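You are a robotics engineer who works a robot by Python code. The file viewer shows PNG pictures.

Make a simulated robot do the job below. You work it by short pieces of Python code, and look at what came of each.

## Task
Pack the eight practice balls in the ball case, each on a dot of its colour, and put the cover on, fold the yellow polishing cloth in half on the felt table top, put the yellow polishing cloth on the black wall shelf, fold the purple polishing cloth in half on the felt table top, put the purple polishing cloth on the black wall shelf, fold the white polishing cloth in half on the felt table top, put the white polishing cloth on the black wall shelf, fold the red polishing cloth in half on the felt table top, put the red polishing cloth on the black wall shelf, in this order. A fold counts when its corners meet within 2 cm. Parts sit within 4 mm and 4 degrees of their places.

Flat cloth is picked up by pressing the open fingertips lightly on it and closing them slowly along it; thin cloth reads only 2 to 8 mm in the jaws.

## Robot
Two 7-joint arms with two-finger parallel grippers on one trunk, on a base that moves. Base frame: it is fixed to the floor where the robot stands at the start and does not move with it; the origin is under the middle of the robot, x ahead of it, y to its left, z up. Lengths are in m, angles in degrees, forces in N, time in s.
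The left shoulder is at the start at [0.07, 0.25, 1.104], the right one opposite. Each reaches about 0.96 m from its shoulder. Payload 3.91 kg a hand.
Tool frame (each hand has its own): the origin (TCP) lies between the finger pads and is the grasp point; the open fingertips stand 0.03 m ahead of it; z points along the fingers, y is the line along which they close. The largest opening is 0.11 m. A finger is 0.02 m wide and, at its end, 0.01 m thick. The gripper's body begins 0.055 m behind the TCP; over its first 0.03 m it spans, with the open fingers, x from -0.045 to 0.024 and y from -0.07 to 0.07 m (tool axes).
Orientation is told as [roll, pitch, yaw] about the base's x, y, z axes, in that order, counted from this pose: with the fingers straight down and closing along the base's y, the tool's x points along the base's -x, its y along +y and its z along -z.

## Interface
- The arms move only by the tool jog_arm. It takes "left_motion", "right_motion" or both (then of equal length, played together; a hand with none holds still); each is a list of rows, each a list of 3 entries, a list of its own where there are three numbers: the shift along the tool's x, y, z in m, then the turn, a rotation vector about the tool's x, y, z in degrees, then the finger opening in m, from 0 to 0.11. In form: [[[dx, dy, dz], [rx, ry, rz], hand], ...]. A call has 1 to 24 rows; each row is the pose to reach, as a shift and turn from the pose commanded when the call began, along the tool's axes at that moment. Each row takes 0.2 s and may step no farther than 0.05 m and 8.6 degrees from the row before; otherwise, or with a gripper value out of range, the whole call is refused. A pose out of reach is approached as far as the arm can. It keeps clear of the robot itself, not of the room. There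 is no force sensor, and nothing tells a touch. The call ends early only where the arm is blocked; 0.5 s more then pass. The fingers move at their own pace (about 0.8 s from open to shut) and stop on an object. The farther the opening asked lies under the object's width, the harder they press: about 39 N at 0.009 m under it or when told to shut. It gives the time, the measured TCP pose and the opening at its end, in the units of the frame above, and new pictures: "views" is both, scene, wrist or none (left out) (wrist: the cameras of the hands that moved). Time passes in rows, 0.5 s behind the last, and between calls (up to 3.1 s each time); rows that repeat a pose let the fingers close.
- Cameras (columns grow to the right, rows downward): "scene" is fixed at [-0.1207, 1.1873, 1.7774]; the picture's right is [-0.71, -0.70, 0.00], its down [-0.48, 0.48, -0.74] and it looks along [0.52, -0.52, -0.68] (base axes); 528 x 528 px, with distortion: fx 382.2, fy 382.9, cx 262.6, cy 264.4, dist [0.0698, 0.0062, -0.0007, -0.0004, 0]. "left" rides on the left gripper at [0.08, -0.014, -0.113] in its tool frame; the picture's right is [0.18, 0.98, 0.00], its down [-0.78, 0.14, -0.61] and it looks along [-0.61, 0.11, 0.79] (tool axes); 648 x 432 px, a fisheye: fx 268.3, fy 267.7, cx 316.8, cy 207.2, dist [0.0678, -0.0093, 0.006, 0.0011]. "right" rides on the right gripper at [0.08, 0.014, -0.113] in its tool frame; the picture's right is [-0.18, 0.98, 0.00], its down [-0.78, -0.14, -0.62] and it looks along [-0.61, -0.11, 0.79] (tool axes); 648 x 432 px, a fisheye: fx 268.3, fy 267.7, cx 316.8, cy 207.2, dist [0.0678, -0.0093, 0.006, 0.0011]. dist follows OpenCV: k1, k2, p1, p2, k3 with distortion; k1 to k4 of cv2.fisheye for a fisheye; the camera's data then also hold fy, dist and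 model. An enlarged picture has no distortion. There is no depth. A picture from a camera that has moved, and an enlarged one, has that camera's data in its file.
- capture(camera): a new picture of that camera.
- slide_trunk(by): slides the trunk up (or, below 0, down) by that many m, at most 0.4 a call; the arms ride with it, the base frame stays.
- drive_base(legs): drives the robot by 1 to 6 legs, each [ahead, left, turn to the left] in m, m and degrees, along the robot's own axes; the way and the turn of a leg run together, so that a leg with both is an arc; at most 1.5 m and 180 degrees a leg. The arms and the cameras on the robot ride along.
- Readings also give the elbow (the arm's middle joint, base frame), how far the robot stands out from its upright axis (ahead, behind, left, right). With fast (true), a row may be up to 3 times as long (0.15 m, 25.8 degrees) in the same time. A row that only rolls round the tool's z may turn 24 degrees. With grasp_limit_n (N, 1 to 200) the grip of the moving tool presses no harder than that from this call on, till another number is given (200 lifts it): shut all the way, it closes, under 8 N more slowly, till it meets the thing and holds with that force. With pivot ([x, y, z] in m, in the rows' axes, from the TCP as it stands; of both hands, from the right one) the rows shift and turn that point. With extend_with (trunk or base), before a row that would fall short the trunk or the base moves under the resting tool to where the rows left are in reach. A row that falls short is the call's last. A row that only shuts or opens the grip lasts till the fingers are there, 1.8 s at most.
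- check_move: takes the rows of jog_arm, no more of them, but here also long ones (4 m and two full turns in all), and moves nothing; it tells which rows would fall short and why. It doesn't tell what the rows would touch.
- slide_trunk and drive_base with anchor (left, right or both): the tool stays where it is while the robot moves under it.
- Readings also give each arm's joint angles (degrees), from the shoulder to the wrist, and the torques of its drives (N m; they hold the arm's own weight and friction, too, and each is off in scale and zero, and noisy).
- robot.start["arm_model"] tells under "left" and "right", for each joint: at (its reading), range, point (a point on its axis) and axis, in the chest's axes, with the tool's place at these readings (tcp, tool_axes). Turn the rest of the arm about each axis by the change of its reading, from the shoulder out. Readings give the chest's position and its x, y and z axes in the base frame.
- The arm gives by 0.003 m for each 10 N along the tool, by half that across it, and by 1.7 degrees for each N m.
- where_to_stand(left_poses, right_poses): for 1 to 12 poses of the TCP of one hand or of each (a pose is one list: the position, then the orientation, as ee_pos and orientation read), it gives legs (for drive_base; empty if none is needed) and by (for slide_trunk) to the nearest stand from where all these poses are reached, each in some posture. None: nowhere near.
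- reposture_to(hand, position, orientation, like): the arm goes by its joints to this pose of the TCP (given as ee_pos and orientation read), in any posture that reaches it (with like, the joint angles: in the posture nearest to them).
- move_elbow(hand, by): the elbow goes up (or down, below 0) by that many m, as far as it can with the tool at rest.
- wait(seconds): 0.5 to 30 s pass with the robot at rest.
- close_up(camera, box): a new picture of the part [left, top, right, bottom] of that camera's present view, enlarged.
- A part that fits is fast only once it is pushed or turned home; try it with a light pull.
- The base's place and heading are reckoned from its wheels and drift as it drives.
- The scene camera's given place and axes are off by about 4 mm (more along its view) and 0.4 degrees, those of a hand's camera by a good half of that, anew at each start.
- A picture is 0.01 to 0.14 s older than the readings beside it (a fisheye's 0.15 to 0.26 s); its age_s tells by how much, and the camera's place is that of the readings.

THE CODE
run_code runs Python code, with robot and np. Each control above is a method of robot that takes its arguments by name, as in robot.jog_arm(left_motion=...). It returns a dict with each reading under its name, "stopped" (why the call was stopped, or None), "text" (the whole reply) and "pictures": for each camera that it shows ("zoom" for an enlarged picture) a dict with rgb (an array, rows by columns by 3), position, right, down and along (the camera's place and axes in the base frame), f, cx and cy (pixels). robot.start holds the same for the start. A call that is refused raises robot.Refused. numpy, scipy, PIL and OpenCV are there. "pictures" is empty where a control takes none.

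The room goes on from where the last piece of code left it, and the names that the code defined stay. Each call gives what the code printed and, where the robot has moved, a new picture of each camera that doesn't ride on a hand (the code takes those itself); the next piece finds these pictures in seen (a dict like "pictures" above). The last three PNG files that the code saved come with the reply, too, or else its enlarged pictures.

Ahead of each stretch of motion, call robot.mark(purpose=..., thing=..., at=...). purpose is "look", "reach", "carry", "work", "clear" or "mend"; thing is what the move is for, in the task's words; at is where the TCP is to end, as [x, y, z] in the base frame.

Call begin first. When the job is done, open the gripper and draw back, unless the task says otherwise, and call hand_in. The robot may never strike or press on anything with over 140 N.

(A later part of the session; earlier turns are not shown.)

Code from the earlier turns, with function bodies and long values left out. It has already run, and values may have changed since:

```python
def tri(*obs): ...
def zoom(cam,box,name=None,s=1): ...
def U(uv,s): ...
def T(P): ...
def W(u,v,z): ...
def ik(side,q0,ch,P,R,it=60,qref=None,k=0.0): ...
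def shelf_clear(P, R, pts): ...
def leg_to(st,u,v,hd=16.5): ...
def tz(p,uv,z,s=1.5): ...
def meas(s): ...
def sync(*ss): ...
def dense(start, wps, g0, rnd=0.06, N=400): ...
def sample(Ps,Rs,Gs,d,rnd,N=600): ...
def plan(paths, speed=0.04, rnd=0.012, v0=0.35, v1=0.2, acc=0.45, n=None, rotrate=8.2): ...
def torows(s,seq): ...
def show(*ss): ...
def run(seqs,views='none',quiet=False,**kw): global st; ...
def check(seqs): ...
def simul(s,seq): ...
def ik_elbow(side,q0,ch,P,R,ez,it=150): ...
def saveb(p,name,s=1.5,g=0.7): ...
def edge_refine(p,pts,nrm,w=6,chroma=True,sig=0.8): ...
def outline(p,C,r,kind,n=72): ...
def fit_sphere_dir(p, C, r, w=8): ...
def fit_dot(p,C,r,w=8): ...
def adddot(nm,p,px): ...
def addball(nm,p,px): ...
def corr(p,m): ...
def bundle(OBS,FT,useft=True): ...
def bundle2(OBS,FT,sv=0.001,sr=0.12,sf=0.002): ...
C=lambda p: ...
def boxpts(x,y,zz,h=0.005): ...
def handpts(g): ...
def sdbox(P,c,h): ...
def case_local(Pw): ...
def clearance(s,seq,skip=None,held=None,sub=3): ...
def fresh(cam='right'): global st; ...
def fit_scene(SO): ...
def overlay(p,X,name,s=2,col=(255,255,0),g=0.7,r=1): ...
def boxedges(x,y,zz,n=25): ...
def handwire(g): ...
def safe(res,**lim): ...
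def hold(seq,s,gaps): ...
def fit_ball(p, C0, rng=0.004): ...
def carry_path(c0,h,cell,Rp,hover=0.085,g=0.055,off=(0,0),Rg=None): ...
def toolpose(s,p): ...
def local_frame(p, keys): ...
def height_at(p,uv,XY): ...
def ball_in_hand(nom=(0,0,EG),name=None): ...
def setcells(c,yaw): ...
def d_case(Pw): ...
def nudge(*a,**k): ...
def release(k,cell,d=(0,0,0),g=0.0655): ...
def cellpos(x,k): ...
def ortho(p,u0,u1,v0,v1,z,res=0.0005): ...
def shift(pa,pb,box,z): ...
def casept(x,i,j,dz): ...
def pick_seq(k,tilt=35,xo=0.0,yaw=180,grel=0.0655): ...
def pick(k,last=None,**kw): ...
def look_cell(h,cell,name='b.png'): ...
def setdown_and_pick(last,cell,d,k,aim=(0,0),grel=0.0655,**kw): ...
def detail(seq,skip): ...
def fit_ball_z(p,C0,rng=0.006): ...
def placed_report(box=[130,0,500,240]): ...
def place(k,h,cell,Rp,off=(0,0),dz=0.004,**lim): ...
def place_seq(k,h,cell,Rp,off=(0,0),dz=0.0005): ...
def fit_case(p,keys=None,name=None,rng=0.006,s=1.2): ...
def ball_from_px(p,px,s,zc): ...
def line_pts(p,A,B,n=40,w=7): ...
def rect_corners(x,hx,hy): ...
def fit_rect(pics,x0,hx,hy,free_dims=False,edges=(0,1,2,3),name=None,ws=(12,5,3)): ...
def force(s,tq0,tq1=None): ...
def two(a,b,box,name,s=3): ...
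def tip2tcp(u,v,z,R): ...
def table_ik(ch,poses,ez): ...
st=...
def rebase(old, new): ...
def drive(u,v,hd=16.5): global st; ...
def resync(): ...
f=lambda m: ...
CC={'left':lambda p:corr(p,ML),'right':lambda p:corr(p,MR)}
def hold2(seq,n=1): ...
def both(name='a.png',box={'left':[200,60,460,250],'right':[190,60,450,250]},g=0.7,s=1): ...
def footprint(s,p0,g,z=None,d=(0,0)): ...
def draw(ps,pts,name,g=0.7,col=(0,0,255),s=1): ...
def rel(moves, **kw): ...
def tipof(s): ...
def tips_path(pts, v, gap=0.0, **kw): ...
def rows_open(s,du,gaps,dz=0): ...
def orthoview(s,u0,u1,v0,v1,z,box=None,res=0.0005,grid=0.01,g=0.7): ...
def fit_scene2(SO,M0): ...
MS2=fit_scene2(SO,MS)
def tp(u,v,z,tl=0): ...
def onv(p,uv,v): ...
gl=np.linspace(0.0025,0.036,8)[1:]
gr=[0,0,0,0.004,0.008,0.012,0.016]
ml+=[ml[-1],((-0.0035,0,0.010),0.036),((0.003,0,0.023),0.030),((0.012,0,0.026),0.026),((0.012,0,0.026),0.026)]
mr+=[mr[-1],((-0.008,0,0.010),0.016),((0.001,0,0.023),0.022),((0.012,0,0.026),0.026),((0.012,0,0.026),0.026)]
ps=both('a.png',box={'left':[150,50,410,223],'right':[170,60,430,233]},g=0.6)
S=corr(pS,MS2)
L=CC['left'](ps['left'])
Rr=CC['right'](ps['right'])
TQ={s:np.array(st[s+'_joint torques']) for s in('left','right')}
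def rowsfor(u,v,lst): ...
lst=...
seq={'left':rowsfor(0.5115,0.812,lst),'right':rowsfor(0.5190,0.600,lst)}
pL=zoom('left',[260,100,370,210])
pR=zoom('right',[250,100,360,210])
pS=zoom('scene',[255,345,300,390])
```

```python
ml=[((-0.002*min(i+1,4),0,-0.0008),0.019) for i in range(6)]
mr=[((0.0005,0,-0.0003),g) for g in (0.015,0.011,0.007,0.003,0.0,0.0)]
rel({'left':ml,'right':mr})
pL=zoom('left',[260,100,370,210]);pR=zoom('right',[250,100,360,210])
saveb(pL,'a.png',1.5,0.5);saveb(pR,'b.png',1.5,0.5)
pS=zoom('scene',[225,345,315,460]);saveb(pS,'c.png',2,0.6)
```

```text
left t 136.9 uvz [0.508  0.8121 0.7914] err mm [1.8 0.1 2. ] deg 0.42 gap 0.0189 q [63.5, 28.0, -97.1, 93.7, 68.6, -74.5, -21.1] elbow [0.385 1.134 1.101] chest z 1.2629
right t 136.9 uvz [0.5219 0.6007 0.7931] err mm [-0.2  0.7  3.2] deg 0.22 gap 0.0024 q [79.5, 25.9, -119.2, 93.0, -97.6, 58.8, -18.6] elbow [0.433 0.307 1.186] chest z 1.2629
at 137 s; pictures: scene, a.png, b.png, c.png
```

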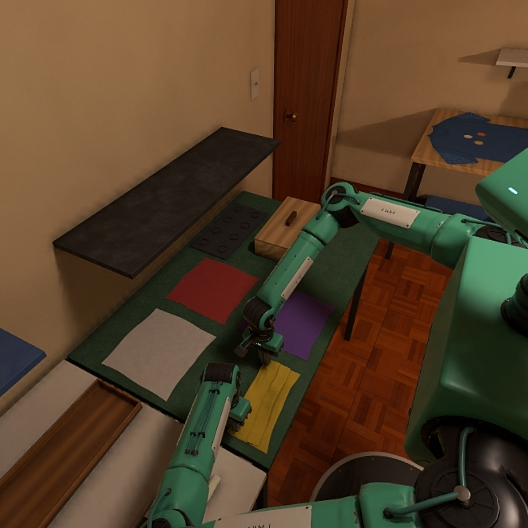

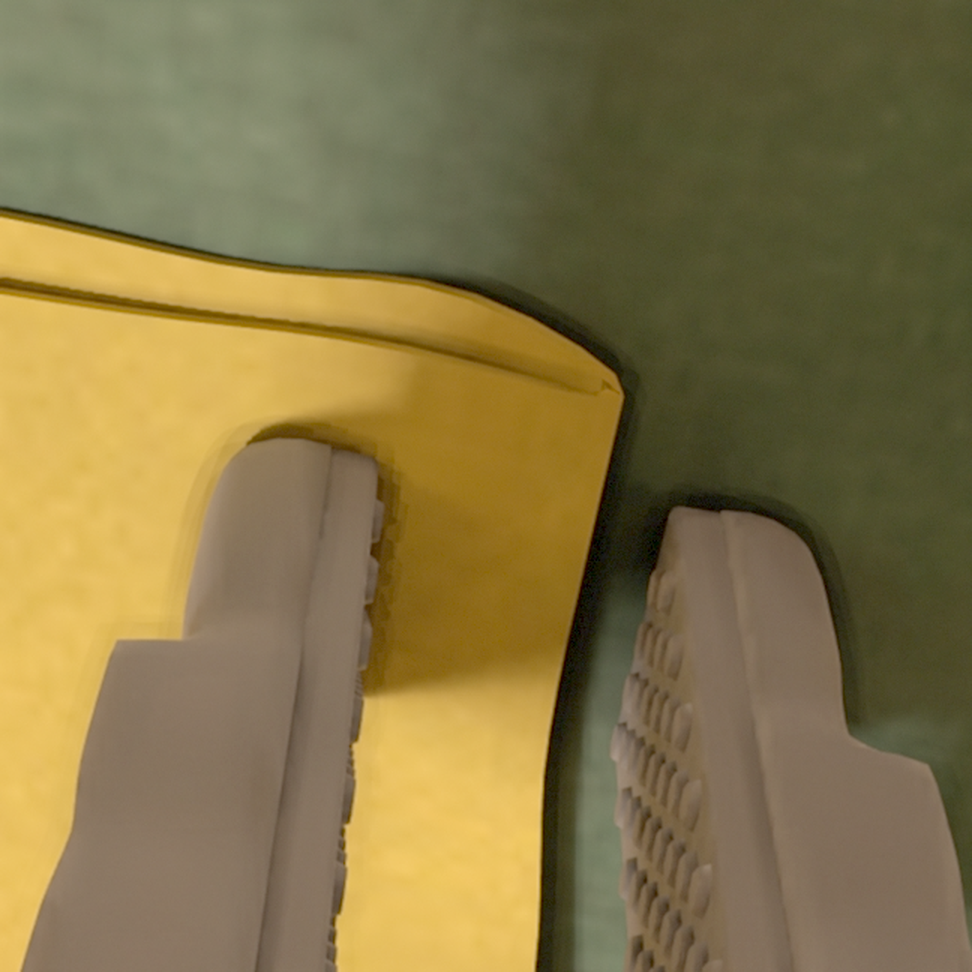

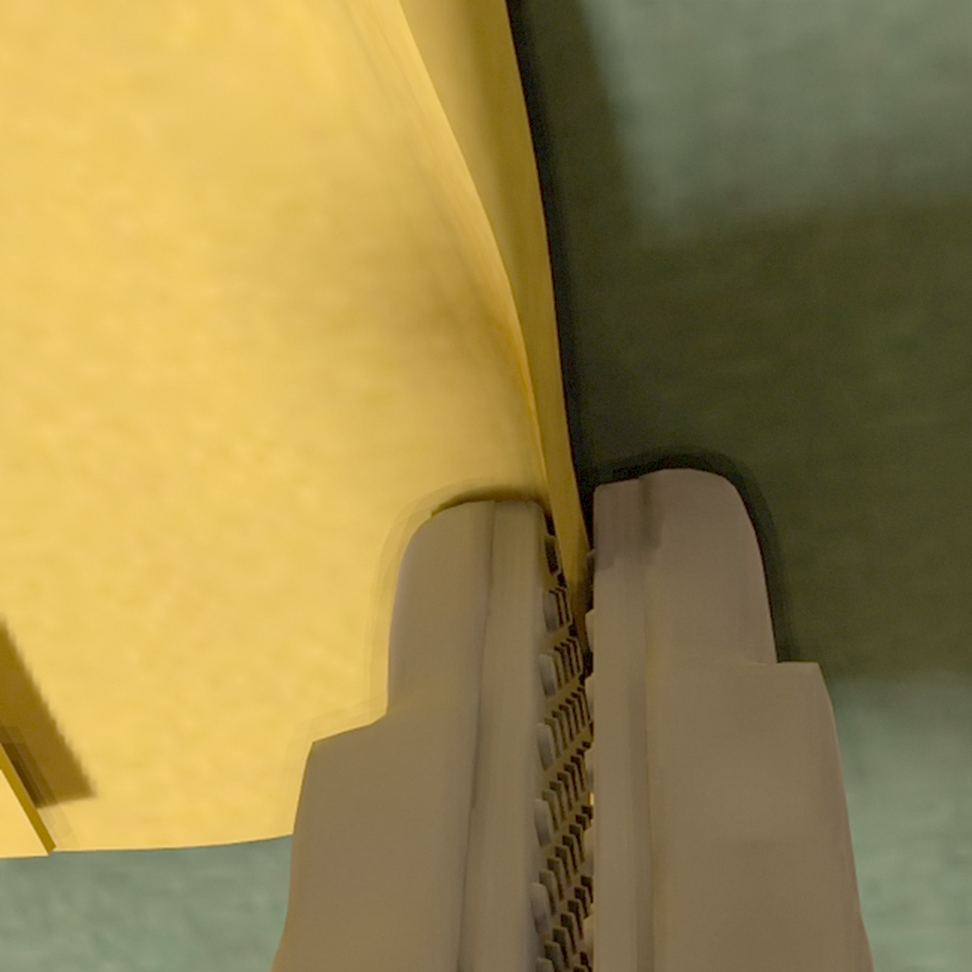

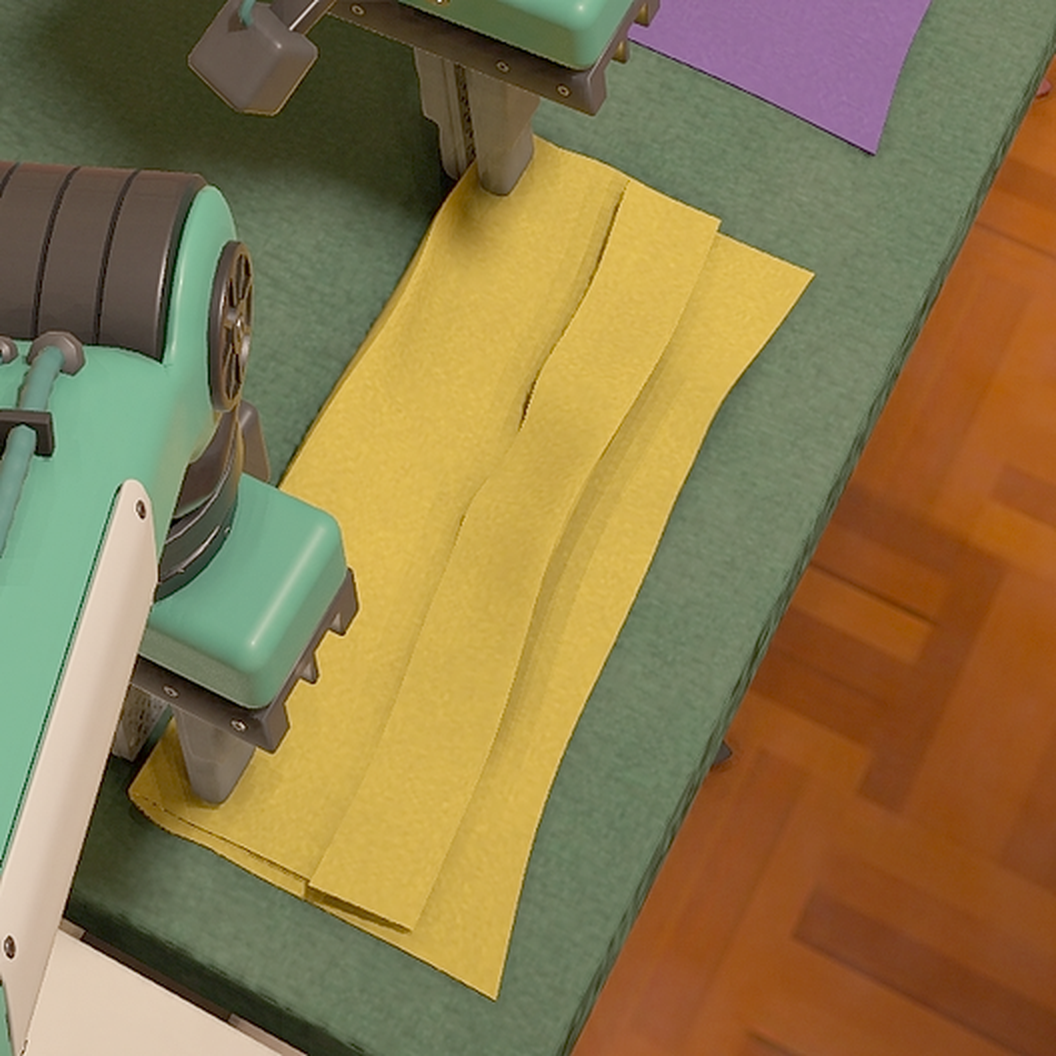

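```python
S=corr(pS,MS2);L=CC['left'](pL)
X,e=tri((S,U((129,797),2)),(L,U((623,397),1.5)));print(T(X),e)
for b in [(623,397),(600,510),(560,700),(430,283),(378,460),(672,510)]: print(b,tz(L,b,0.761,1.5)[0],tz(L,b,0.772,1.5)[0])
pS=zoom('scene',[225,415,270,460]);saveb(pS,'c.png',2,0.6)
```

```text
[[0.5108 0.8323 0.7706]] [0.0002, 0.0002]
(623, 397) [0.5113 0.8284 0.761 ] [0.5107 0.8331 0.772 ]
(600, 510) [0.5115 0.82   0.761 ] [0.5108 0.8253 0.772 ]
(560, 700) [0.5117 0.8044 0.761 ] [0.511 0.811 0.772]
(430, 283) [0.4973 0.8335 0.761 ] [0.4978 0.8378 0.772 ]
(378, 460) [0.4957 0.8204 0.761 ] [0.4963 0.8258 0.772 ]
(672, 510) [0.5163 0.821  0.761 ] [0.5153 0.8263 0.772 ]
at 137 s; pictures: c.png
```

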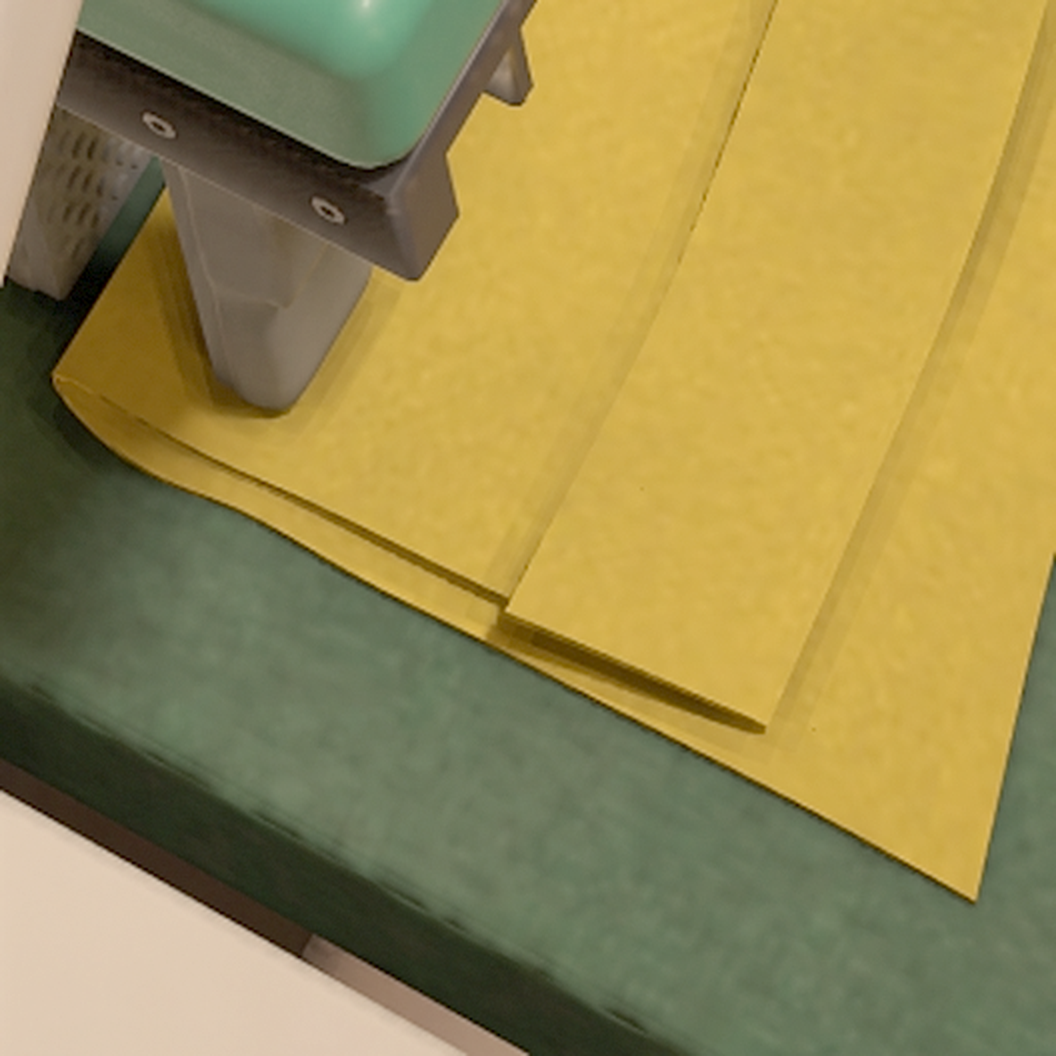

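```python
ml=[((du/1000,0,0.0003),g/1000) for du,g in [(-3,19),(-6,19),(-7.75,15.5),(-8.75,11.5),(-7.5,8),(-5.5,4),(-4.5,0),(-4.5,0)]]
rel({'left':ml})
pL=zoom('left',[260,100,370,210]);saveb(pL,'a.png',1.5,0.5)
pS=zoom('scene',[225,415,270,460]);saveb(pS,'c.png',2,0.6)
```

```text
left t 138.8 uvz [0.5014 0.8113 0.7916] err mm [-0.2 -0.7  1.9] deg 0.22 gap 0.0027 q [63.2, 28.2, -97.1, 94.5, 68.7, -74.9, -20.7] elbow [0.38  1.137 1.097] chest z 1.2637
at 139 s; pictures: scene, a.png, c.png
```

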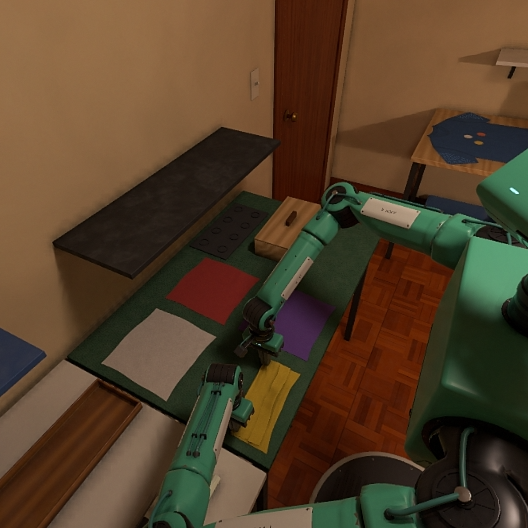

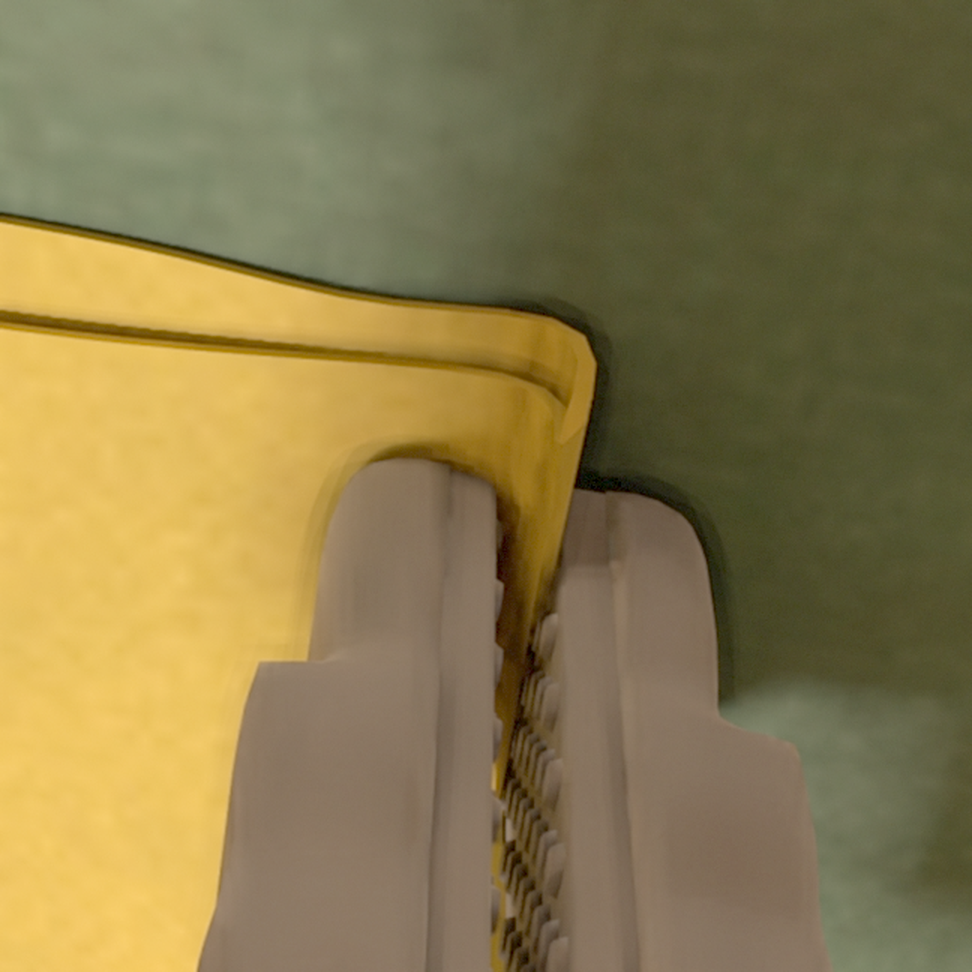

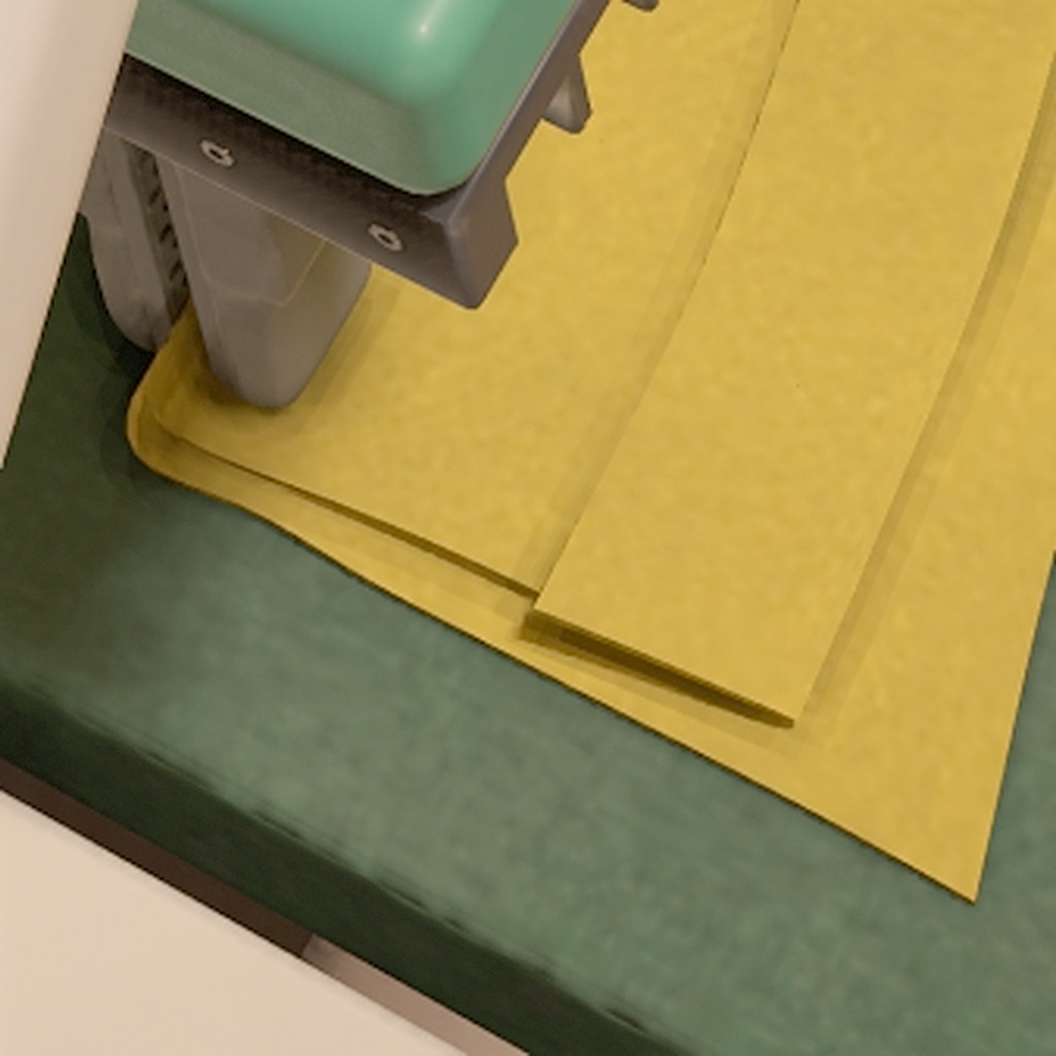

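```python
robot.mark(purpose='mend',thing='yellow polishing cloth',at=list(W(0.45,0.812,0.925)))
paths={'left':[(*tp(0.494,0.812,0.79,-3),0),(*tp(0.47,0.812,0.85,0),0),(*tp(0.45,0.812,0.893,0),0)],
       'right':[(*tp(0.510,0.600,0.79,-3),0),(*tp(0.475,0.600,0.85,0),0),(*tp(0.45,0.600,0.893,0),0)]}
seq=hold2(plan(paths,speed=0.025),1)
print(len(seq['left']));check(seq)
run(seq)
ps=both('a.png',box={'left':[150,100,450,300],'right':[150,50,450,250]},g=0.6)
pS=zoom('scene',[215,335,325,460]);saveb(pS,'c.png',2,0.6)
```

```text
9
9 rows: every row is in reach
left t 141.1 uvz [0.4478 0.8126 0.9228] err mm [-2.2  0.6 -0.2] deg 0.28 gap 0.0027 q [72.2, 34.5, -94.2, 117.3, 70.2, -84.1, -6.6] elbow [0.386 1.174 1.16 ] chest z 1.2631
right t 141.1 uvz [0.4492 0.6004 0.9236] err mm [-0.8  0.4  0.6] deg 0.22 gap 0.0024 q [92.3, 32.9, -117.6, 119.0, -101.8, 65.9, -1.0] elbow [0.42  0.265 1.268] chest z 1.2631
at 142 s; pictures: scene, a.png, c.png
```

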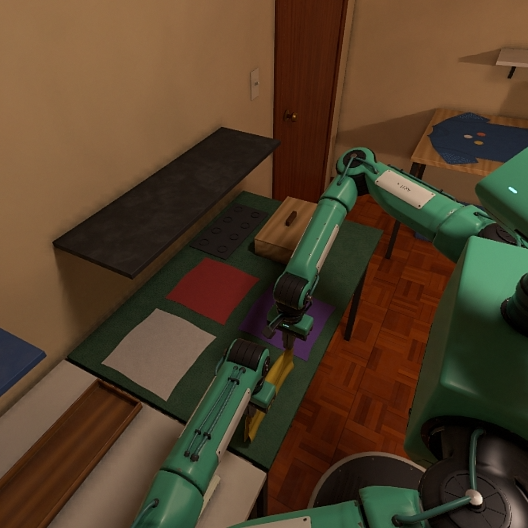

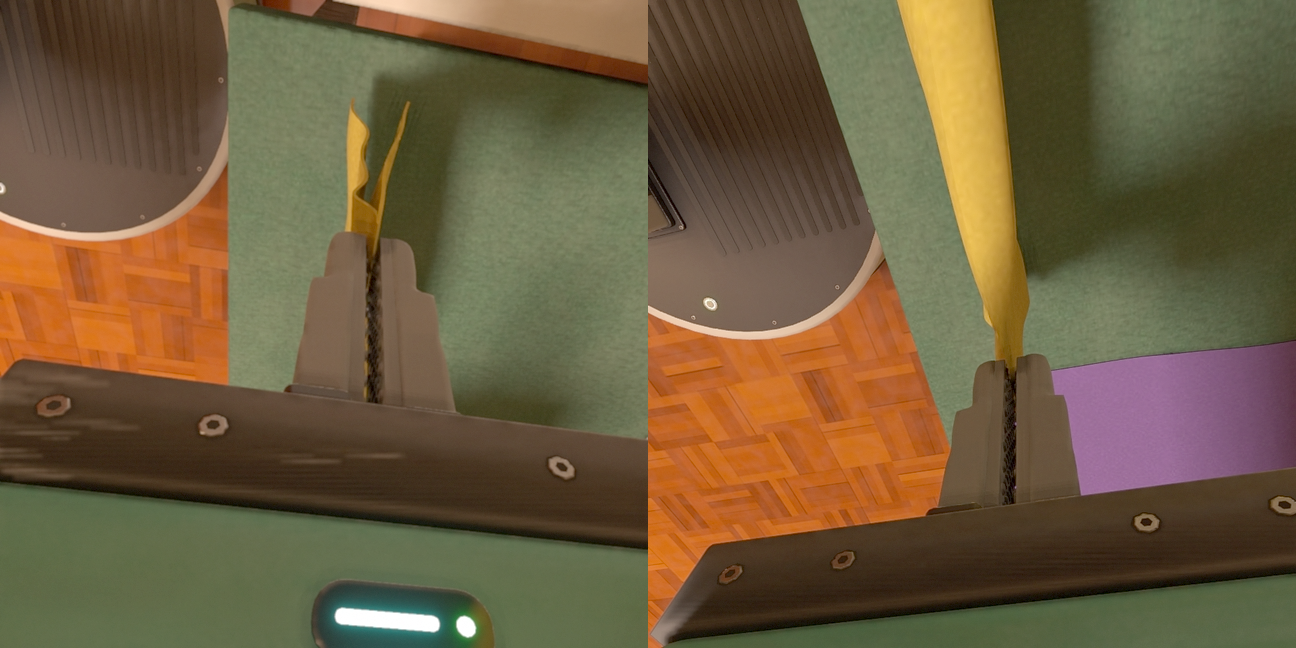

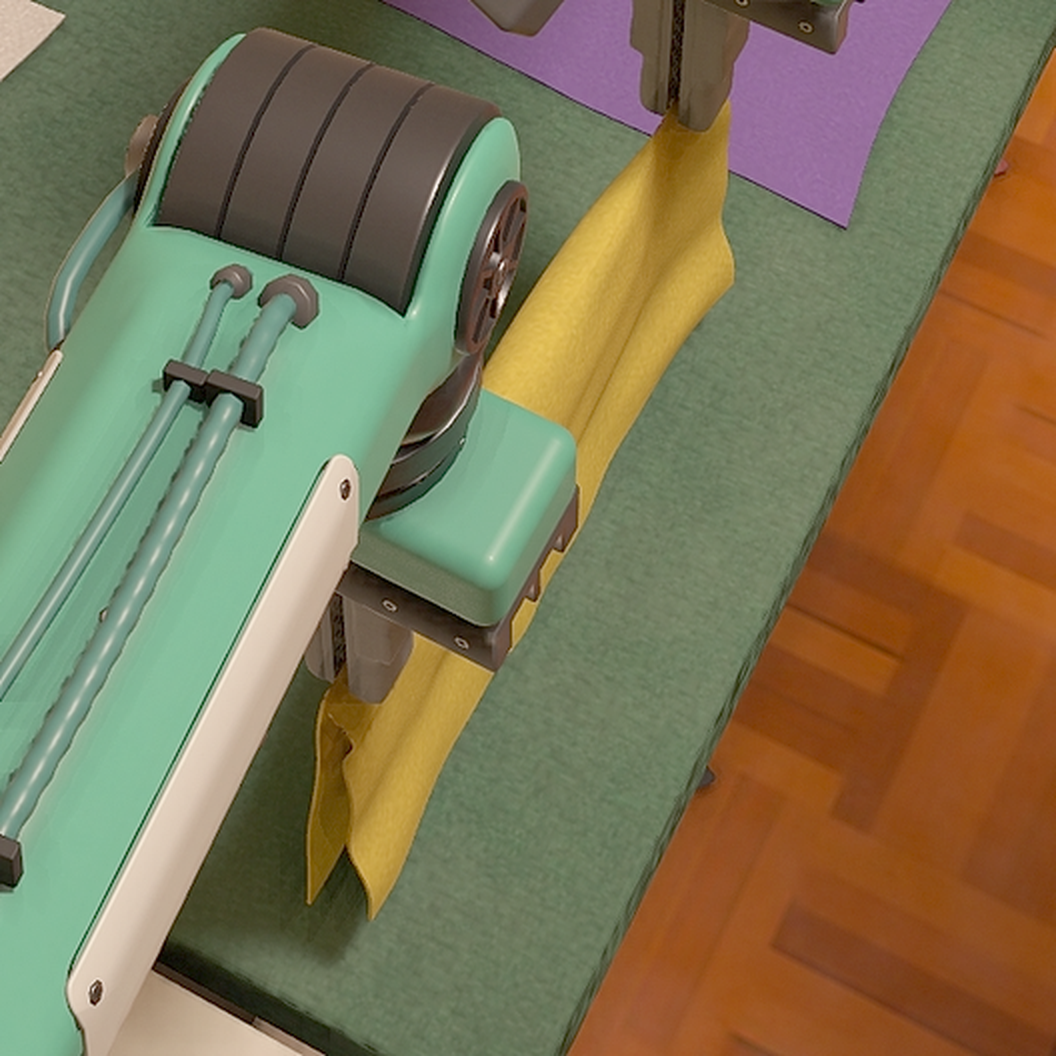

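```python
S=corr(pS,MS2);L=CC['left'](ps['left'])
for a,b in [((311,904),(408,101)),((372,918),(352,100))]:
    X,e=tri((S,U(a,2)),(L,b));print(T(X),e)
print(onv(S,U((732,281),2),0.587))
pL=zoom('left',[280,90,380,190]);saveb(pL,'a.png',1.5,0.5)
pR=zoom('right',[240,0,440,200]);saveb(pR,'b.png',1.5,0.5)
```

```text
[[0.4625 0.8313 0.76  ]] [0.0029, 0.0029]
[[0.4364 0.8344 0.7874]] [0.0007, 0.0007]
[[0.4336 0.587  0.7815]]
at 143 s; pictures: a.png, b.png
```

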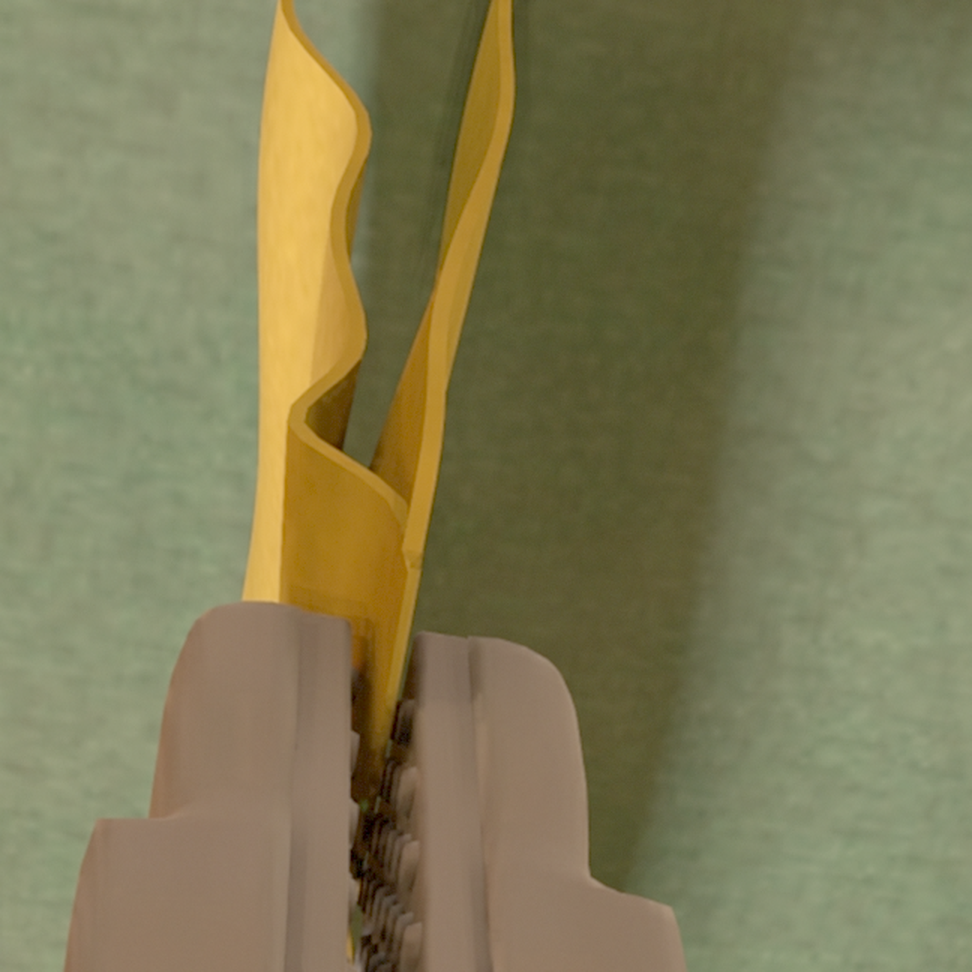

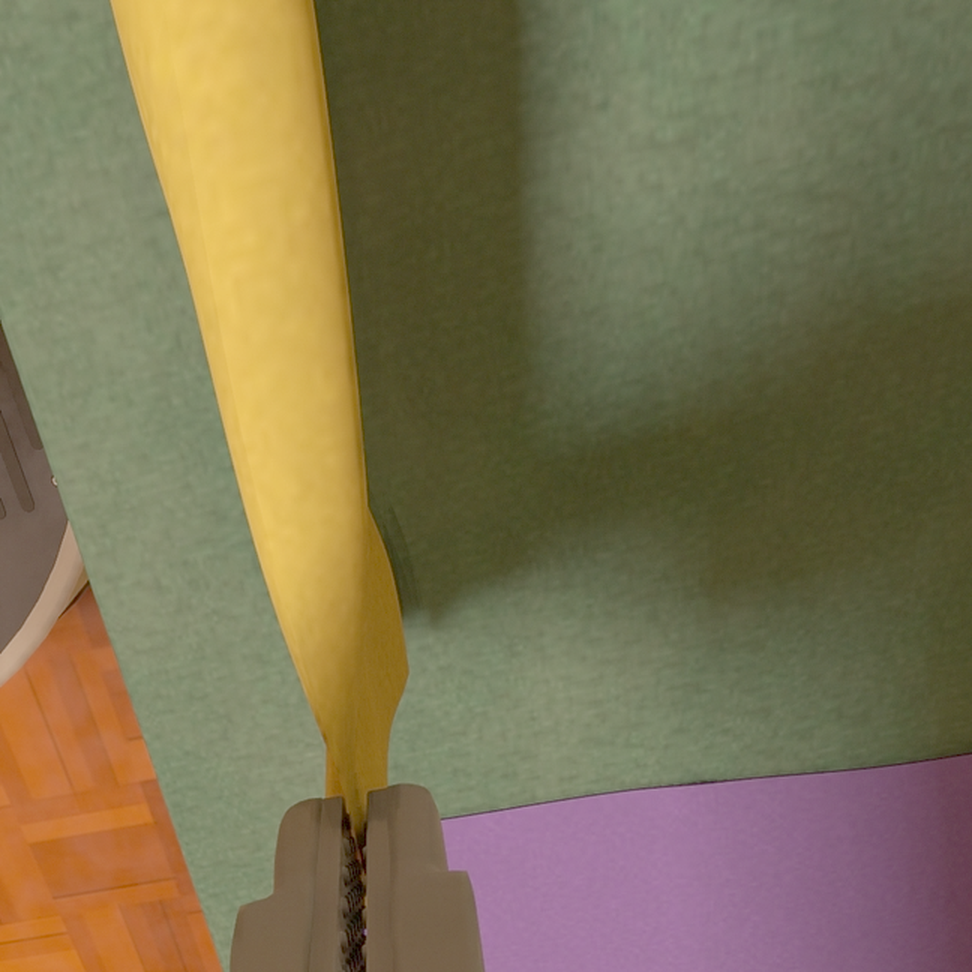

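```python
robot.mark(purpose='work',thing='yellow polishing cloth',at=list(W(0.612,0.812,0.795)))
lay=[(0.475,0.877,0),(0.51,0.866,0),(0.55,0.845,0),(0.585,0.812,-2),(0.606,0.78,-4),(0.612,0.7655,-5)]
paths={s:[(*tp(u,v,z,tl),0) for u,z,tl in lay] for s,v in(('left',0.812),('right',0.600))}
seq=hold2(plan(paths,speed=0.022),1)
check(seq)
run(seq)
ps=both('a.png',box={'left':[120,30,420,230],'right':[120,50,420,250]},g=0.6)
pS=zoom('scene',[195,325,305,440]);saveb(pS,'c.png',2,0.6)
```

```text
13 rows: every row is in reach
left t 146.4 uvz [0.6153 0.8108 0.7951] err mm [ 0.7 -1.2 -0.3] deg 0.3 gap 0.0027 q [65.7, 20.4, -93.4, 72.3, 75.2, -74.8, -36.6] elbow [0.408 1.084 1.104] chest z 1.2641
right t 146.4 uvz [0.6156 0.599  0.7962] err mm [ 1.  -1.   0.8] deg 0.25 gap 0.0024 q [78.5, 20.8, -115.3, 74.7, -88.8, 61.5, -34.1] elbow [0.444 0.339 1.181] chest z 1.2641
at 146 s; pictures: scene, a.png, c.png
```

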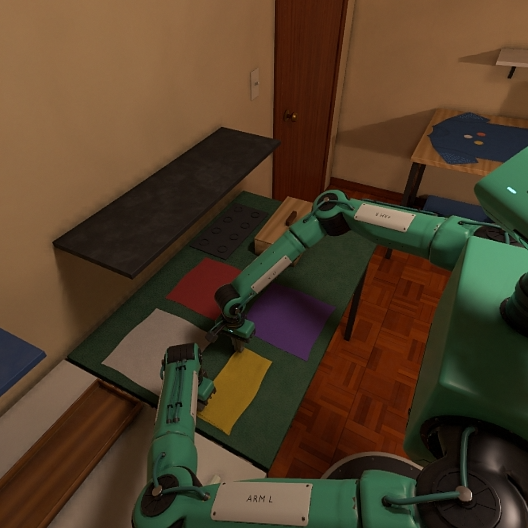

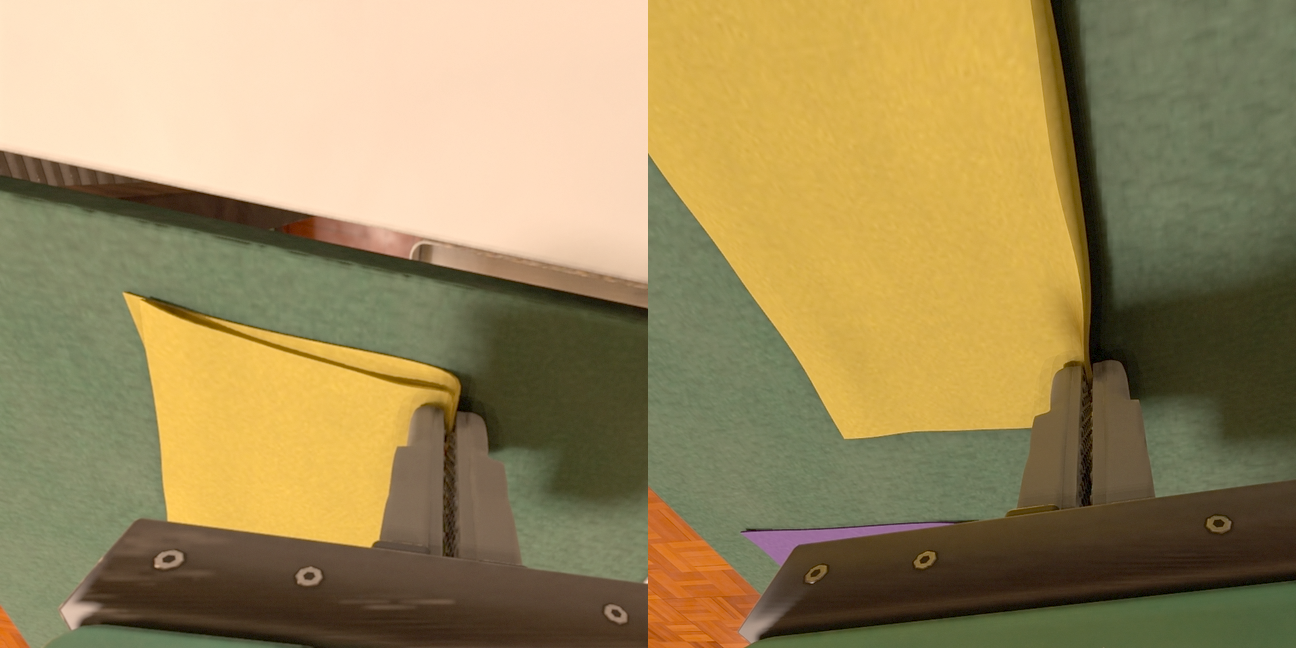

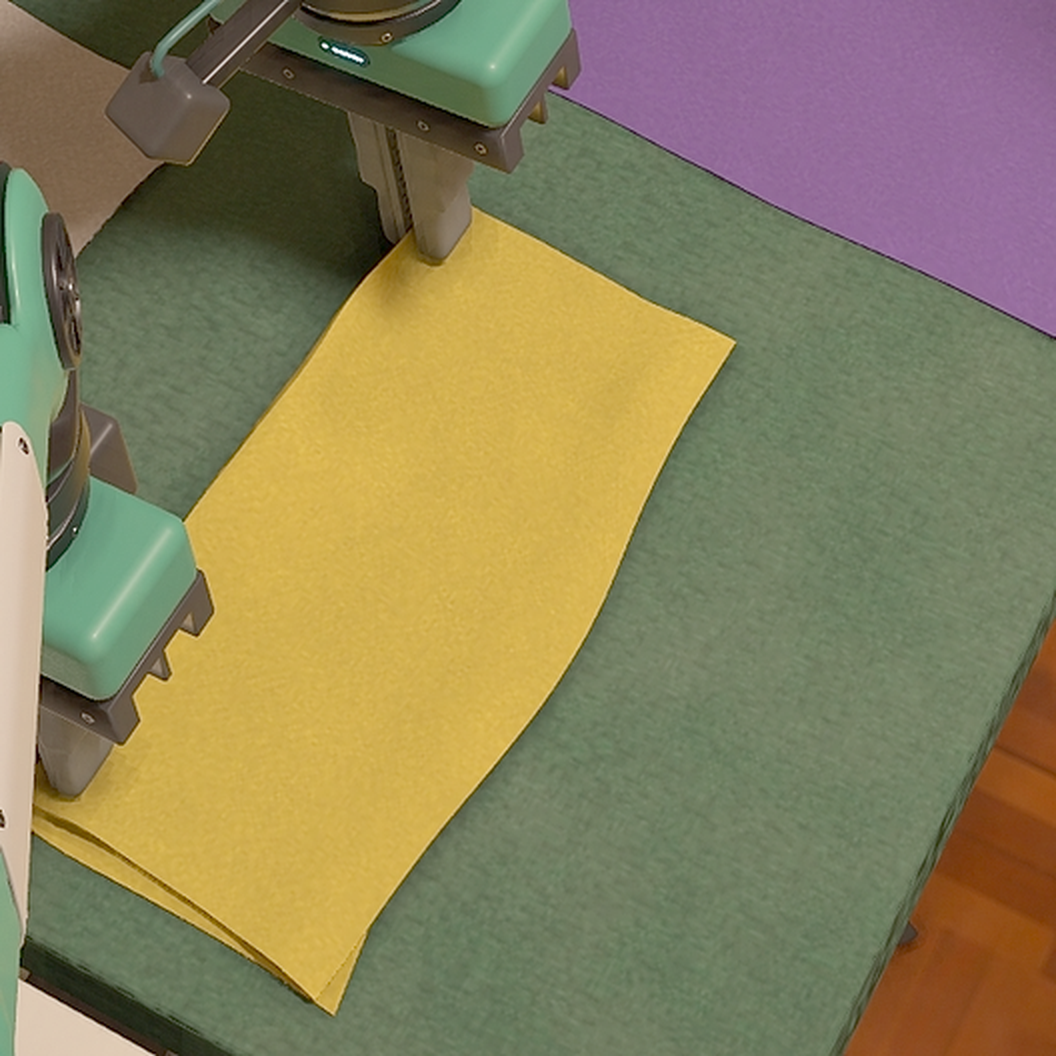

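```python
robot.mark(purpose='clear',thing='yellow polishing cloth',at=list(W(0.614,0.812,0.825)))
m=[((0,0,0),0.008),((0,0,0),0.016),((0,0,0.002),0.021),((0,0,0.014),0.021),((0,0,0.028),0.021),((0,0,0.030),0.021),((0,0,0.030),0.021)]
rel({'left':m,'right':m})
ps=both('a.png',box={'left':[140,60,400,233],'right':[140,60,400,233]},g=0.6)
pS=zoom('scene',[195,325,305,440]);saveb(pS,'c.png',2,0.6)
pR=zoom('right',[170,120,290,240]);saveb(pR,'b.png',1.5,0.5)
```

```text
left t 153.3 uvz [0.6158 0.8103 0.8254] err mm [ 1.2 -1.7  0. ] deg 0.32 gap 0.0217 q [68.5, 21.6, -93.4, 75.7, 77.1, -76.9, -35.1] elbow [0.416 1.096 1.122] chest z 1.2631
right t 153.3 uvz [0.6149 0.6011 0.8249] err mm [ 0.3  1.1 -0.5] deg 0.33 gap 0.0205 q [81.1, 22.2, -114.5, 77.9, -88.0, 63.7, -33.1] elbow [0.444 0.334 1.197] chest z 1.2631
at 153 s; pictures: scene, a.png, c.png, b.png
```

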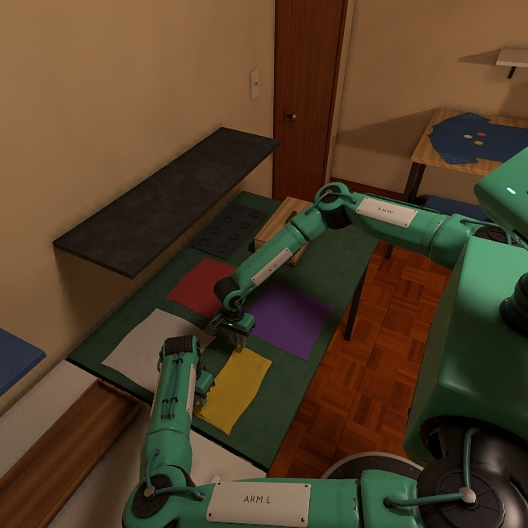

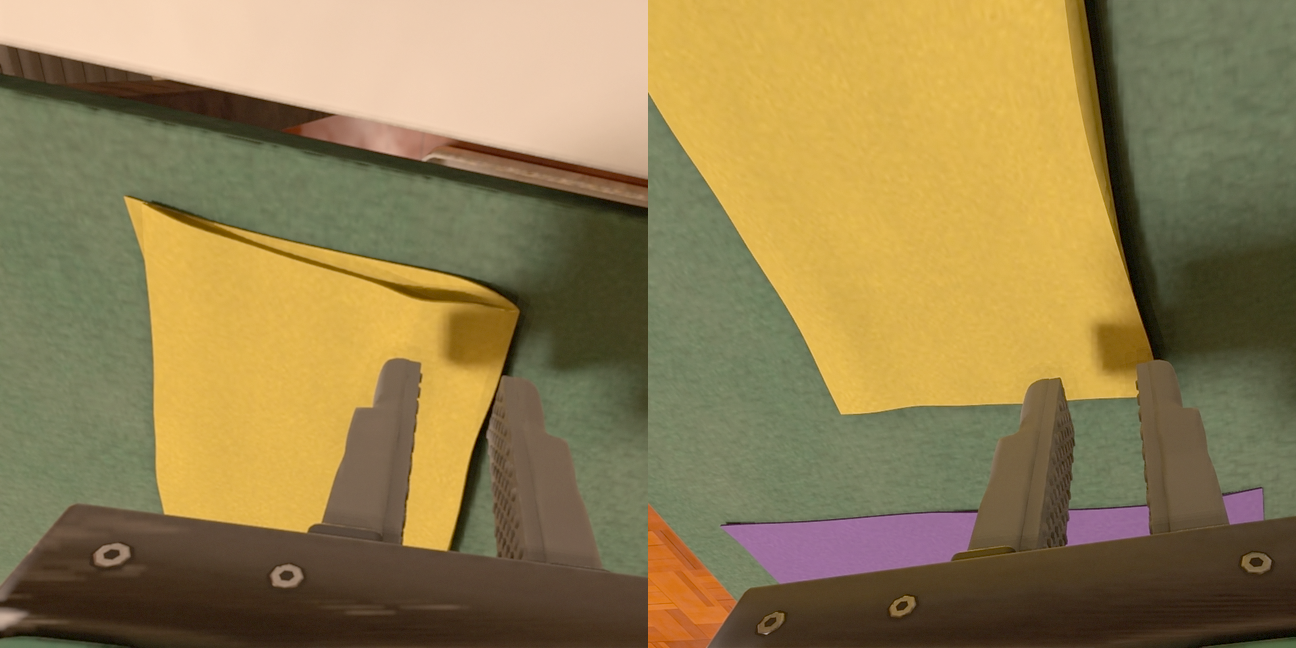

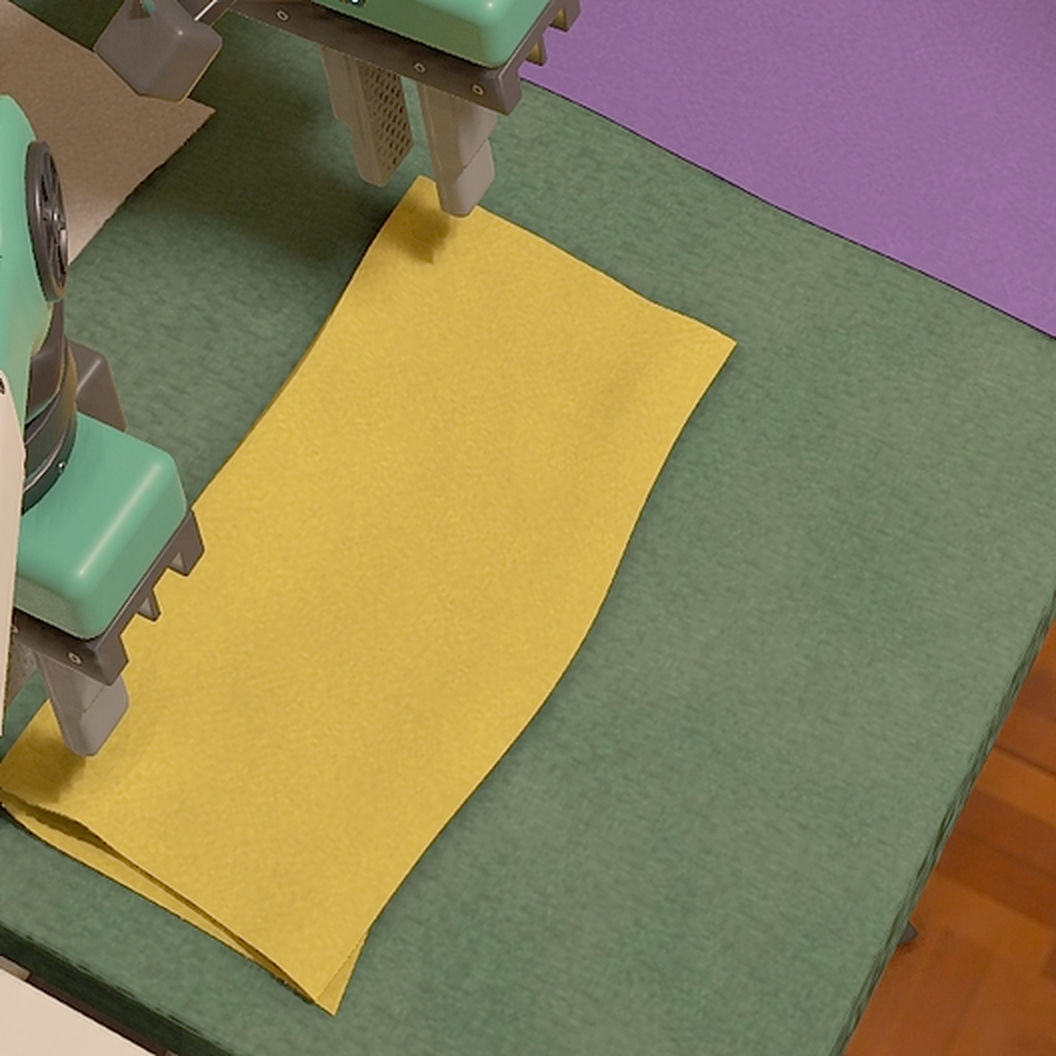

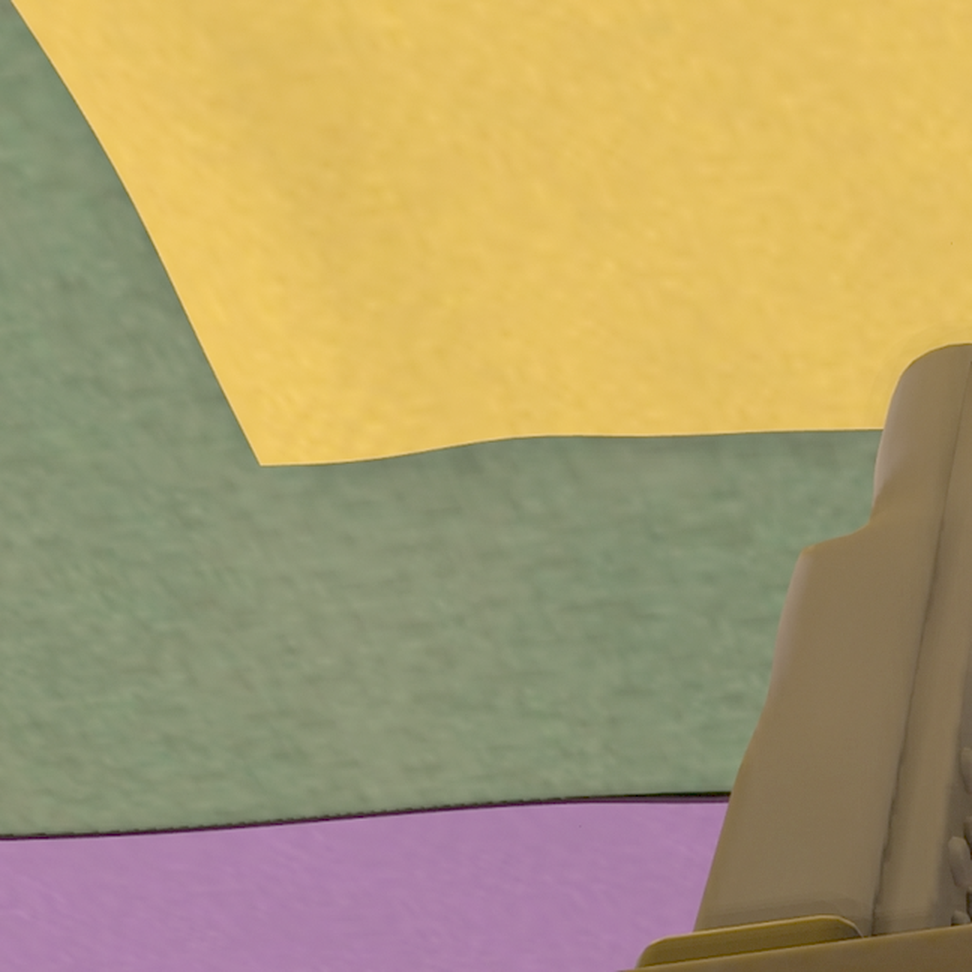

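```python
S=corr(pS,MS2);L=CC['left'](ps['left']);Rr=CC['right'](ps['right'])
for n,a,b,C in [('R top',(736,343),(841-648,414),Rr),('L bottom',(334,1015),(125,197),L),('L top',(318,1000),(144,203),L),('L crease',(0,800),(519,311),L)]:
    X,e=tri((S,U(a,2)),(C,b));print(n,T(X)[0],e,'onz',tz(S,a,0.761,2)[0],tz(C,b,0.761,1)[0])
print('R crease',tz(S,(421,176),0.761,2),tz(S,(421,176),0.77,2))
for b in [(1153-648,358),(1128-648,270),(1085-648,0)]: print('R',b,tz(Rr,b,0.761,1)[0],tz(Rr,b,0.772,1)[0])
for b in [(500,375),(478,435),(452,545)]: print('L',b,tz(L,b,0.761,1)[0],tz(L,b,0.772,1)[0])
p1=zoom('scene',[250,345,280,375]);saveb(p1,'a.png',2,0.5)
p2=zoom('right',[90,0,330,240]);saveb(p2,'b.png',2,0.5)
```

```text
R top [0.5036 0.5887 0.7615] [0.0009, 0.0009] onz [0.5039 0.5874 0.761 ] [0.5036 0.5895 0.761 ]
L bottom [0.5042 0.8362 0.761 ] [0.0004, 0.0004] onz [0.5042 0.8358 0.761 ] [0.5042 0.8366 0.761 ]
L top [0.5102 0.8354 0.7618] [0.0008, 0.0008] onz [0.5104 0.8343 0.761 ] [0.5099 0.8361 0.761 ]
L crease [0.6294 0.8236 0.7489] [0.0006, 0.0006] onz [0.6245 0.8284 0.761 ] [0.6284 0.8271 0.761 ]
R crease [[0.6283 0.5795 0.761 ]] [[0.6247 0.5848 0.77  ]]
R (505, 358) [0.6267 0.5961 0.761 ] [0.6276 0.6013 0.772 ]
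R (480, 270) [0.6228 0.6265 0.761 ] [0.624  0.6298 0.772 ]
R (437, 0) [0.6224 0.6908 0.761 ] [0.6235 0.6901 0.772 ]
L (500, 375) [0.6274 0.8039 0.761 ] [0.6265 0.8092 0.772 ]
L (478, 435) [0.6249 0.7782 0.761 ] [0.6241 0.7851 0.772 ]
L (452, 545) [0.625 0.72  0.761] [0.6242 0.7306 0.772 ]
at 153 s; pictures: a.png, b.png
```

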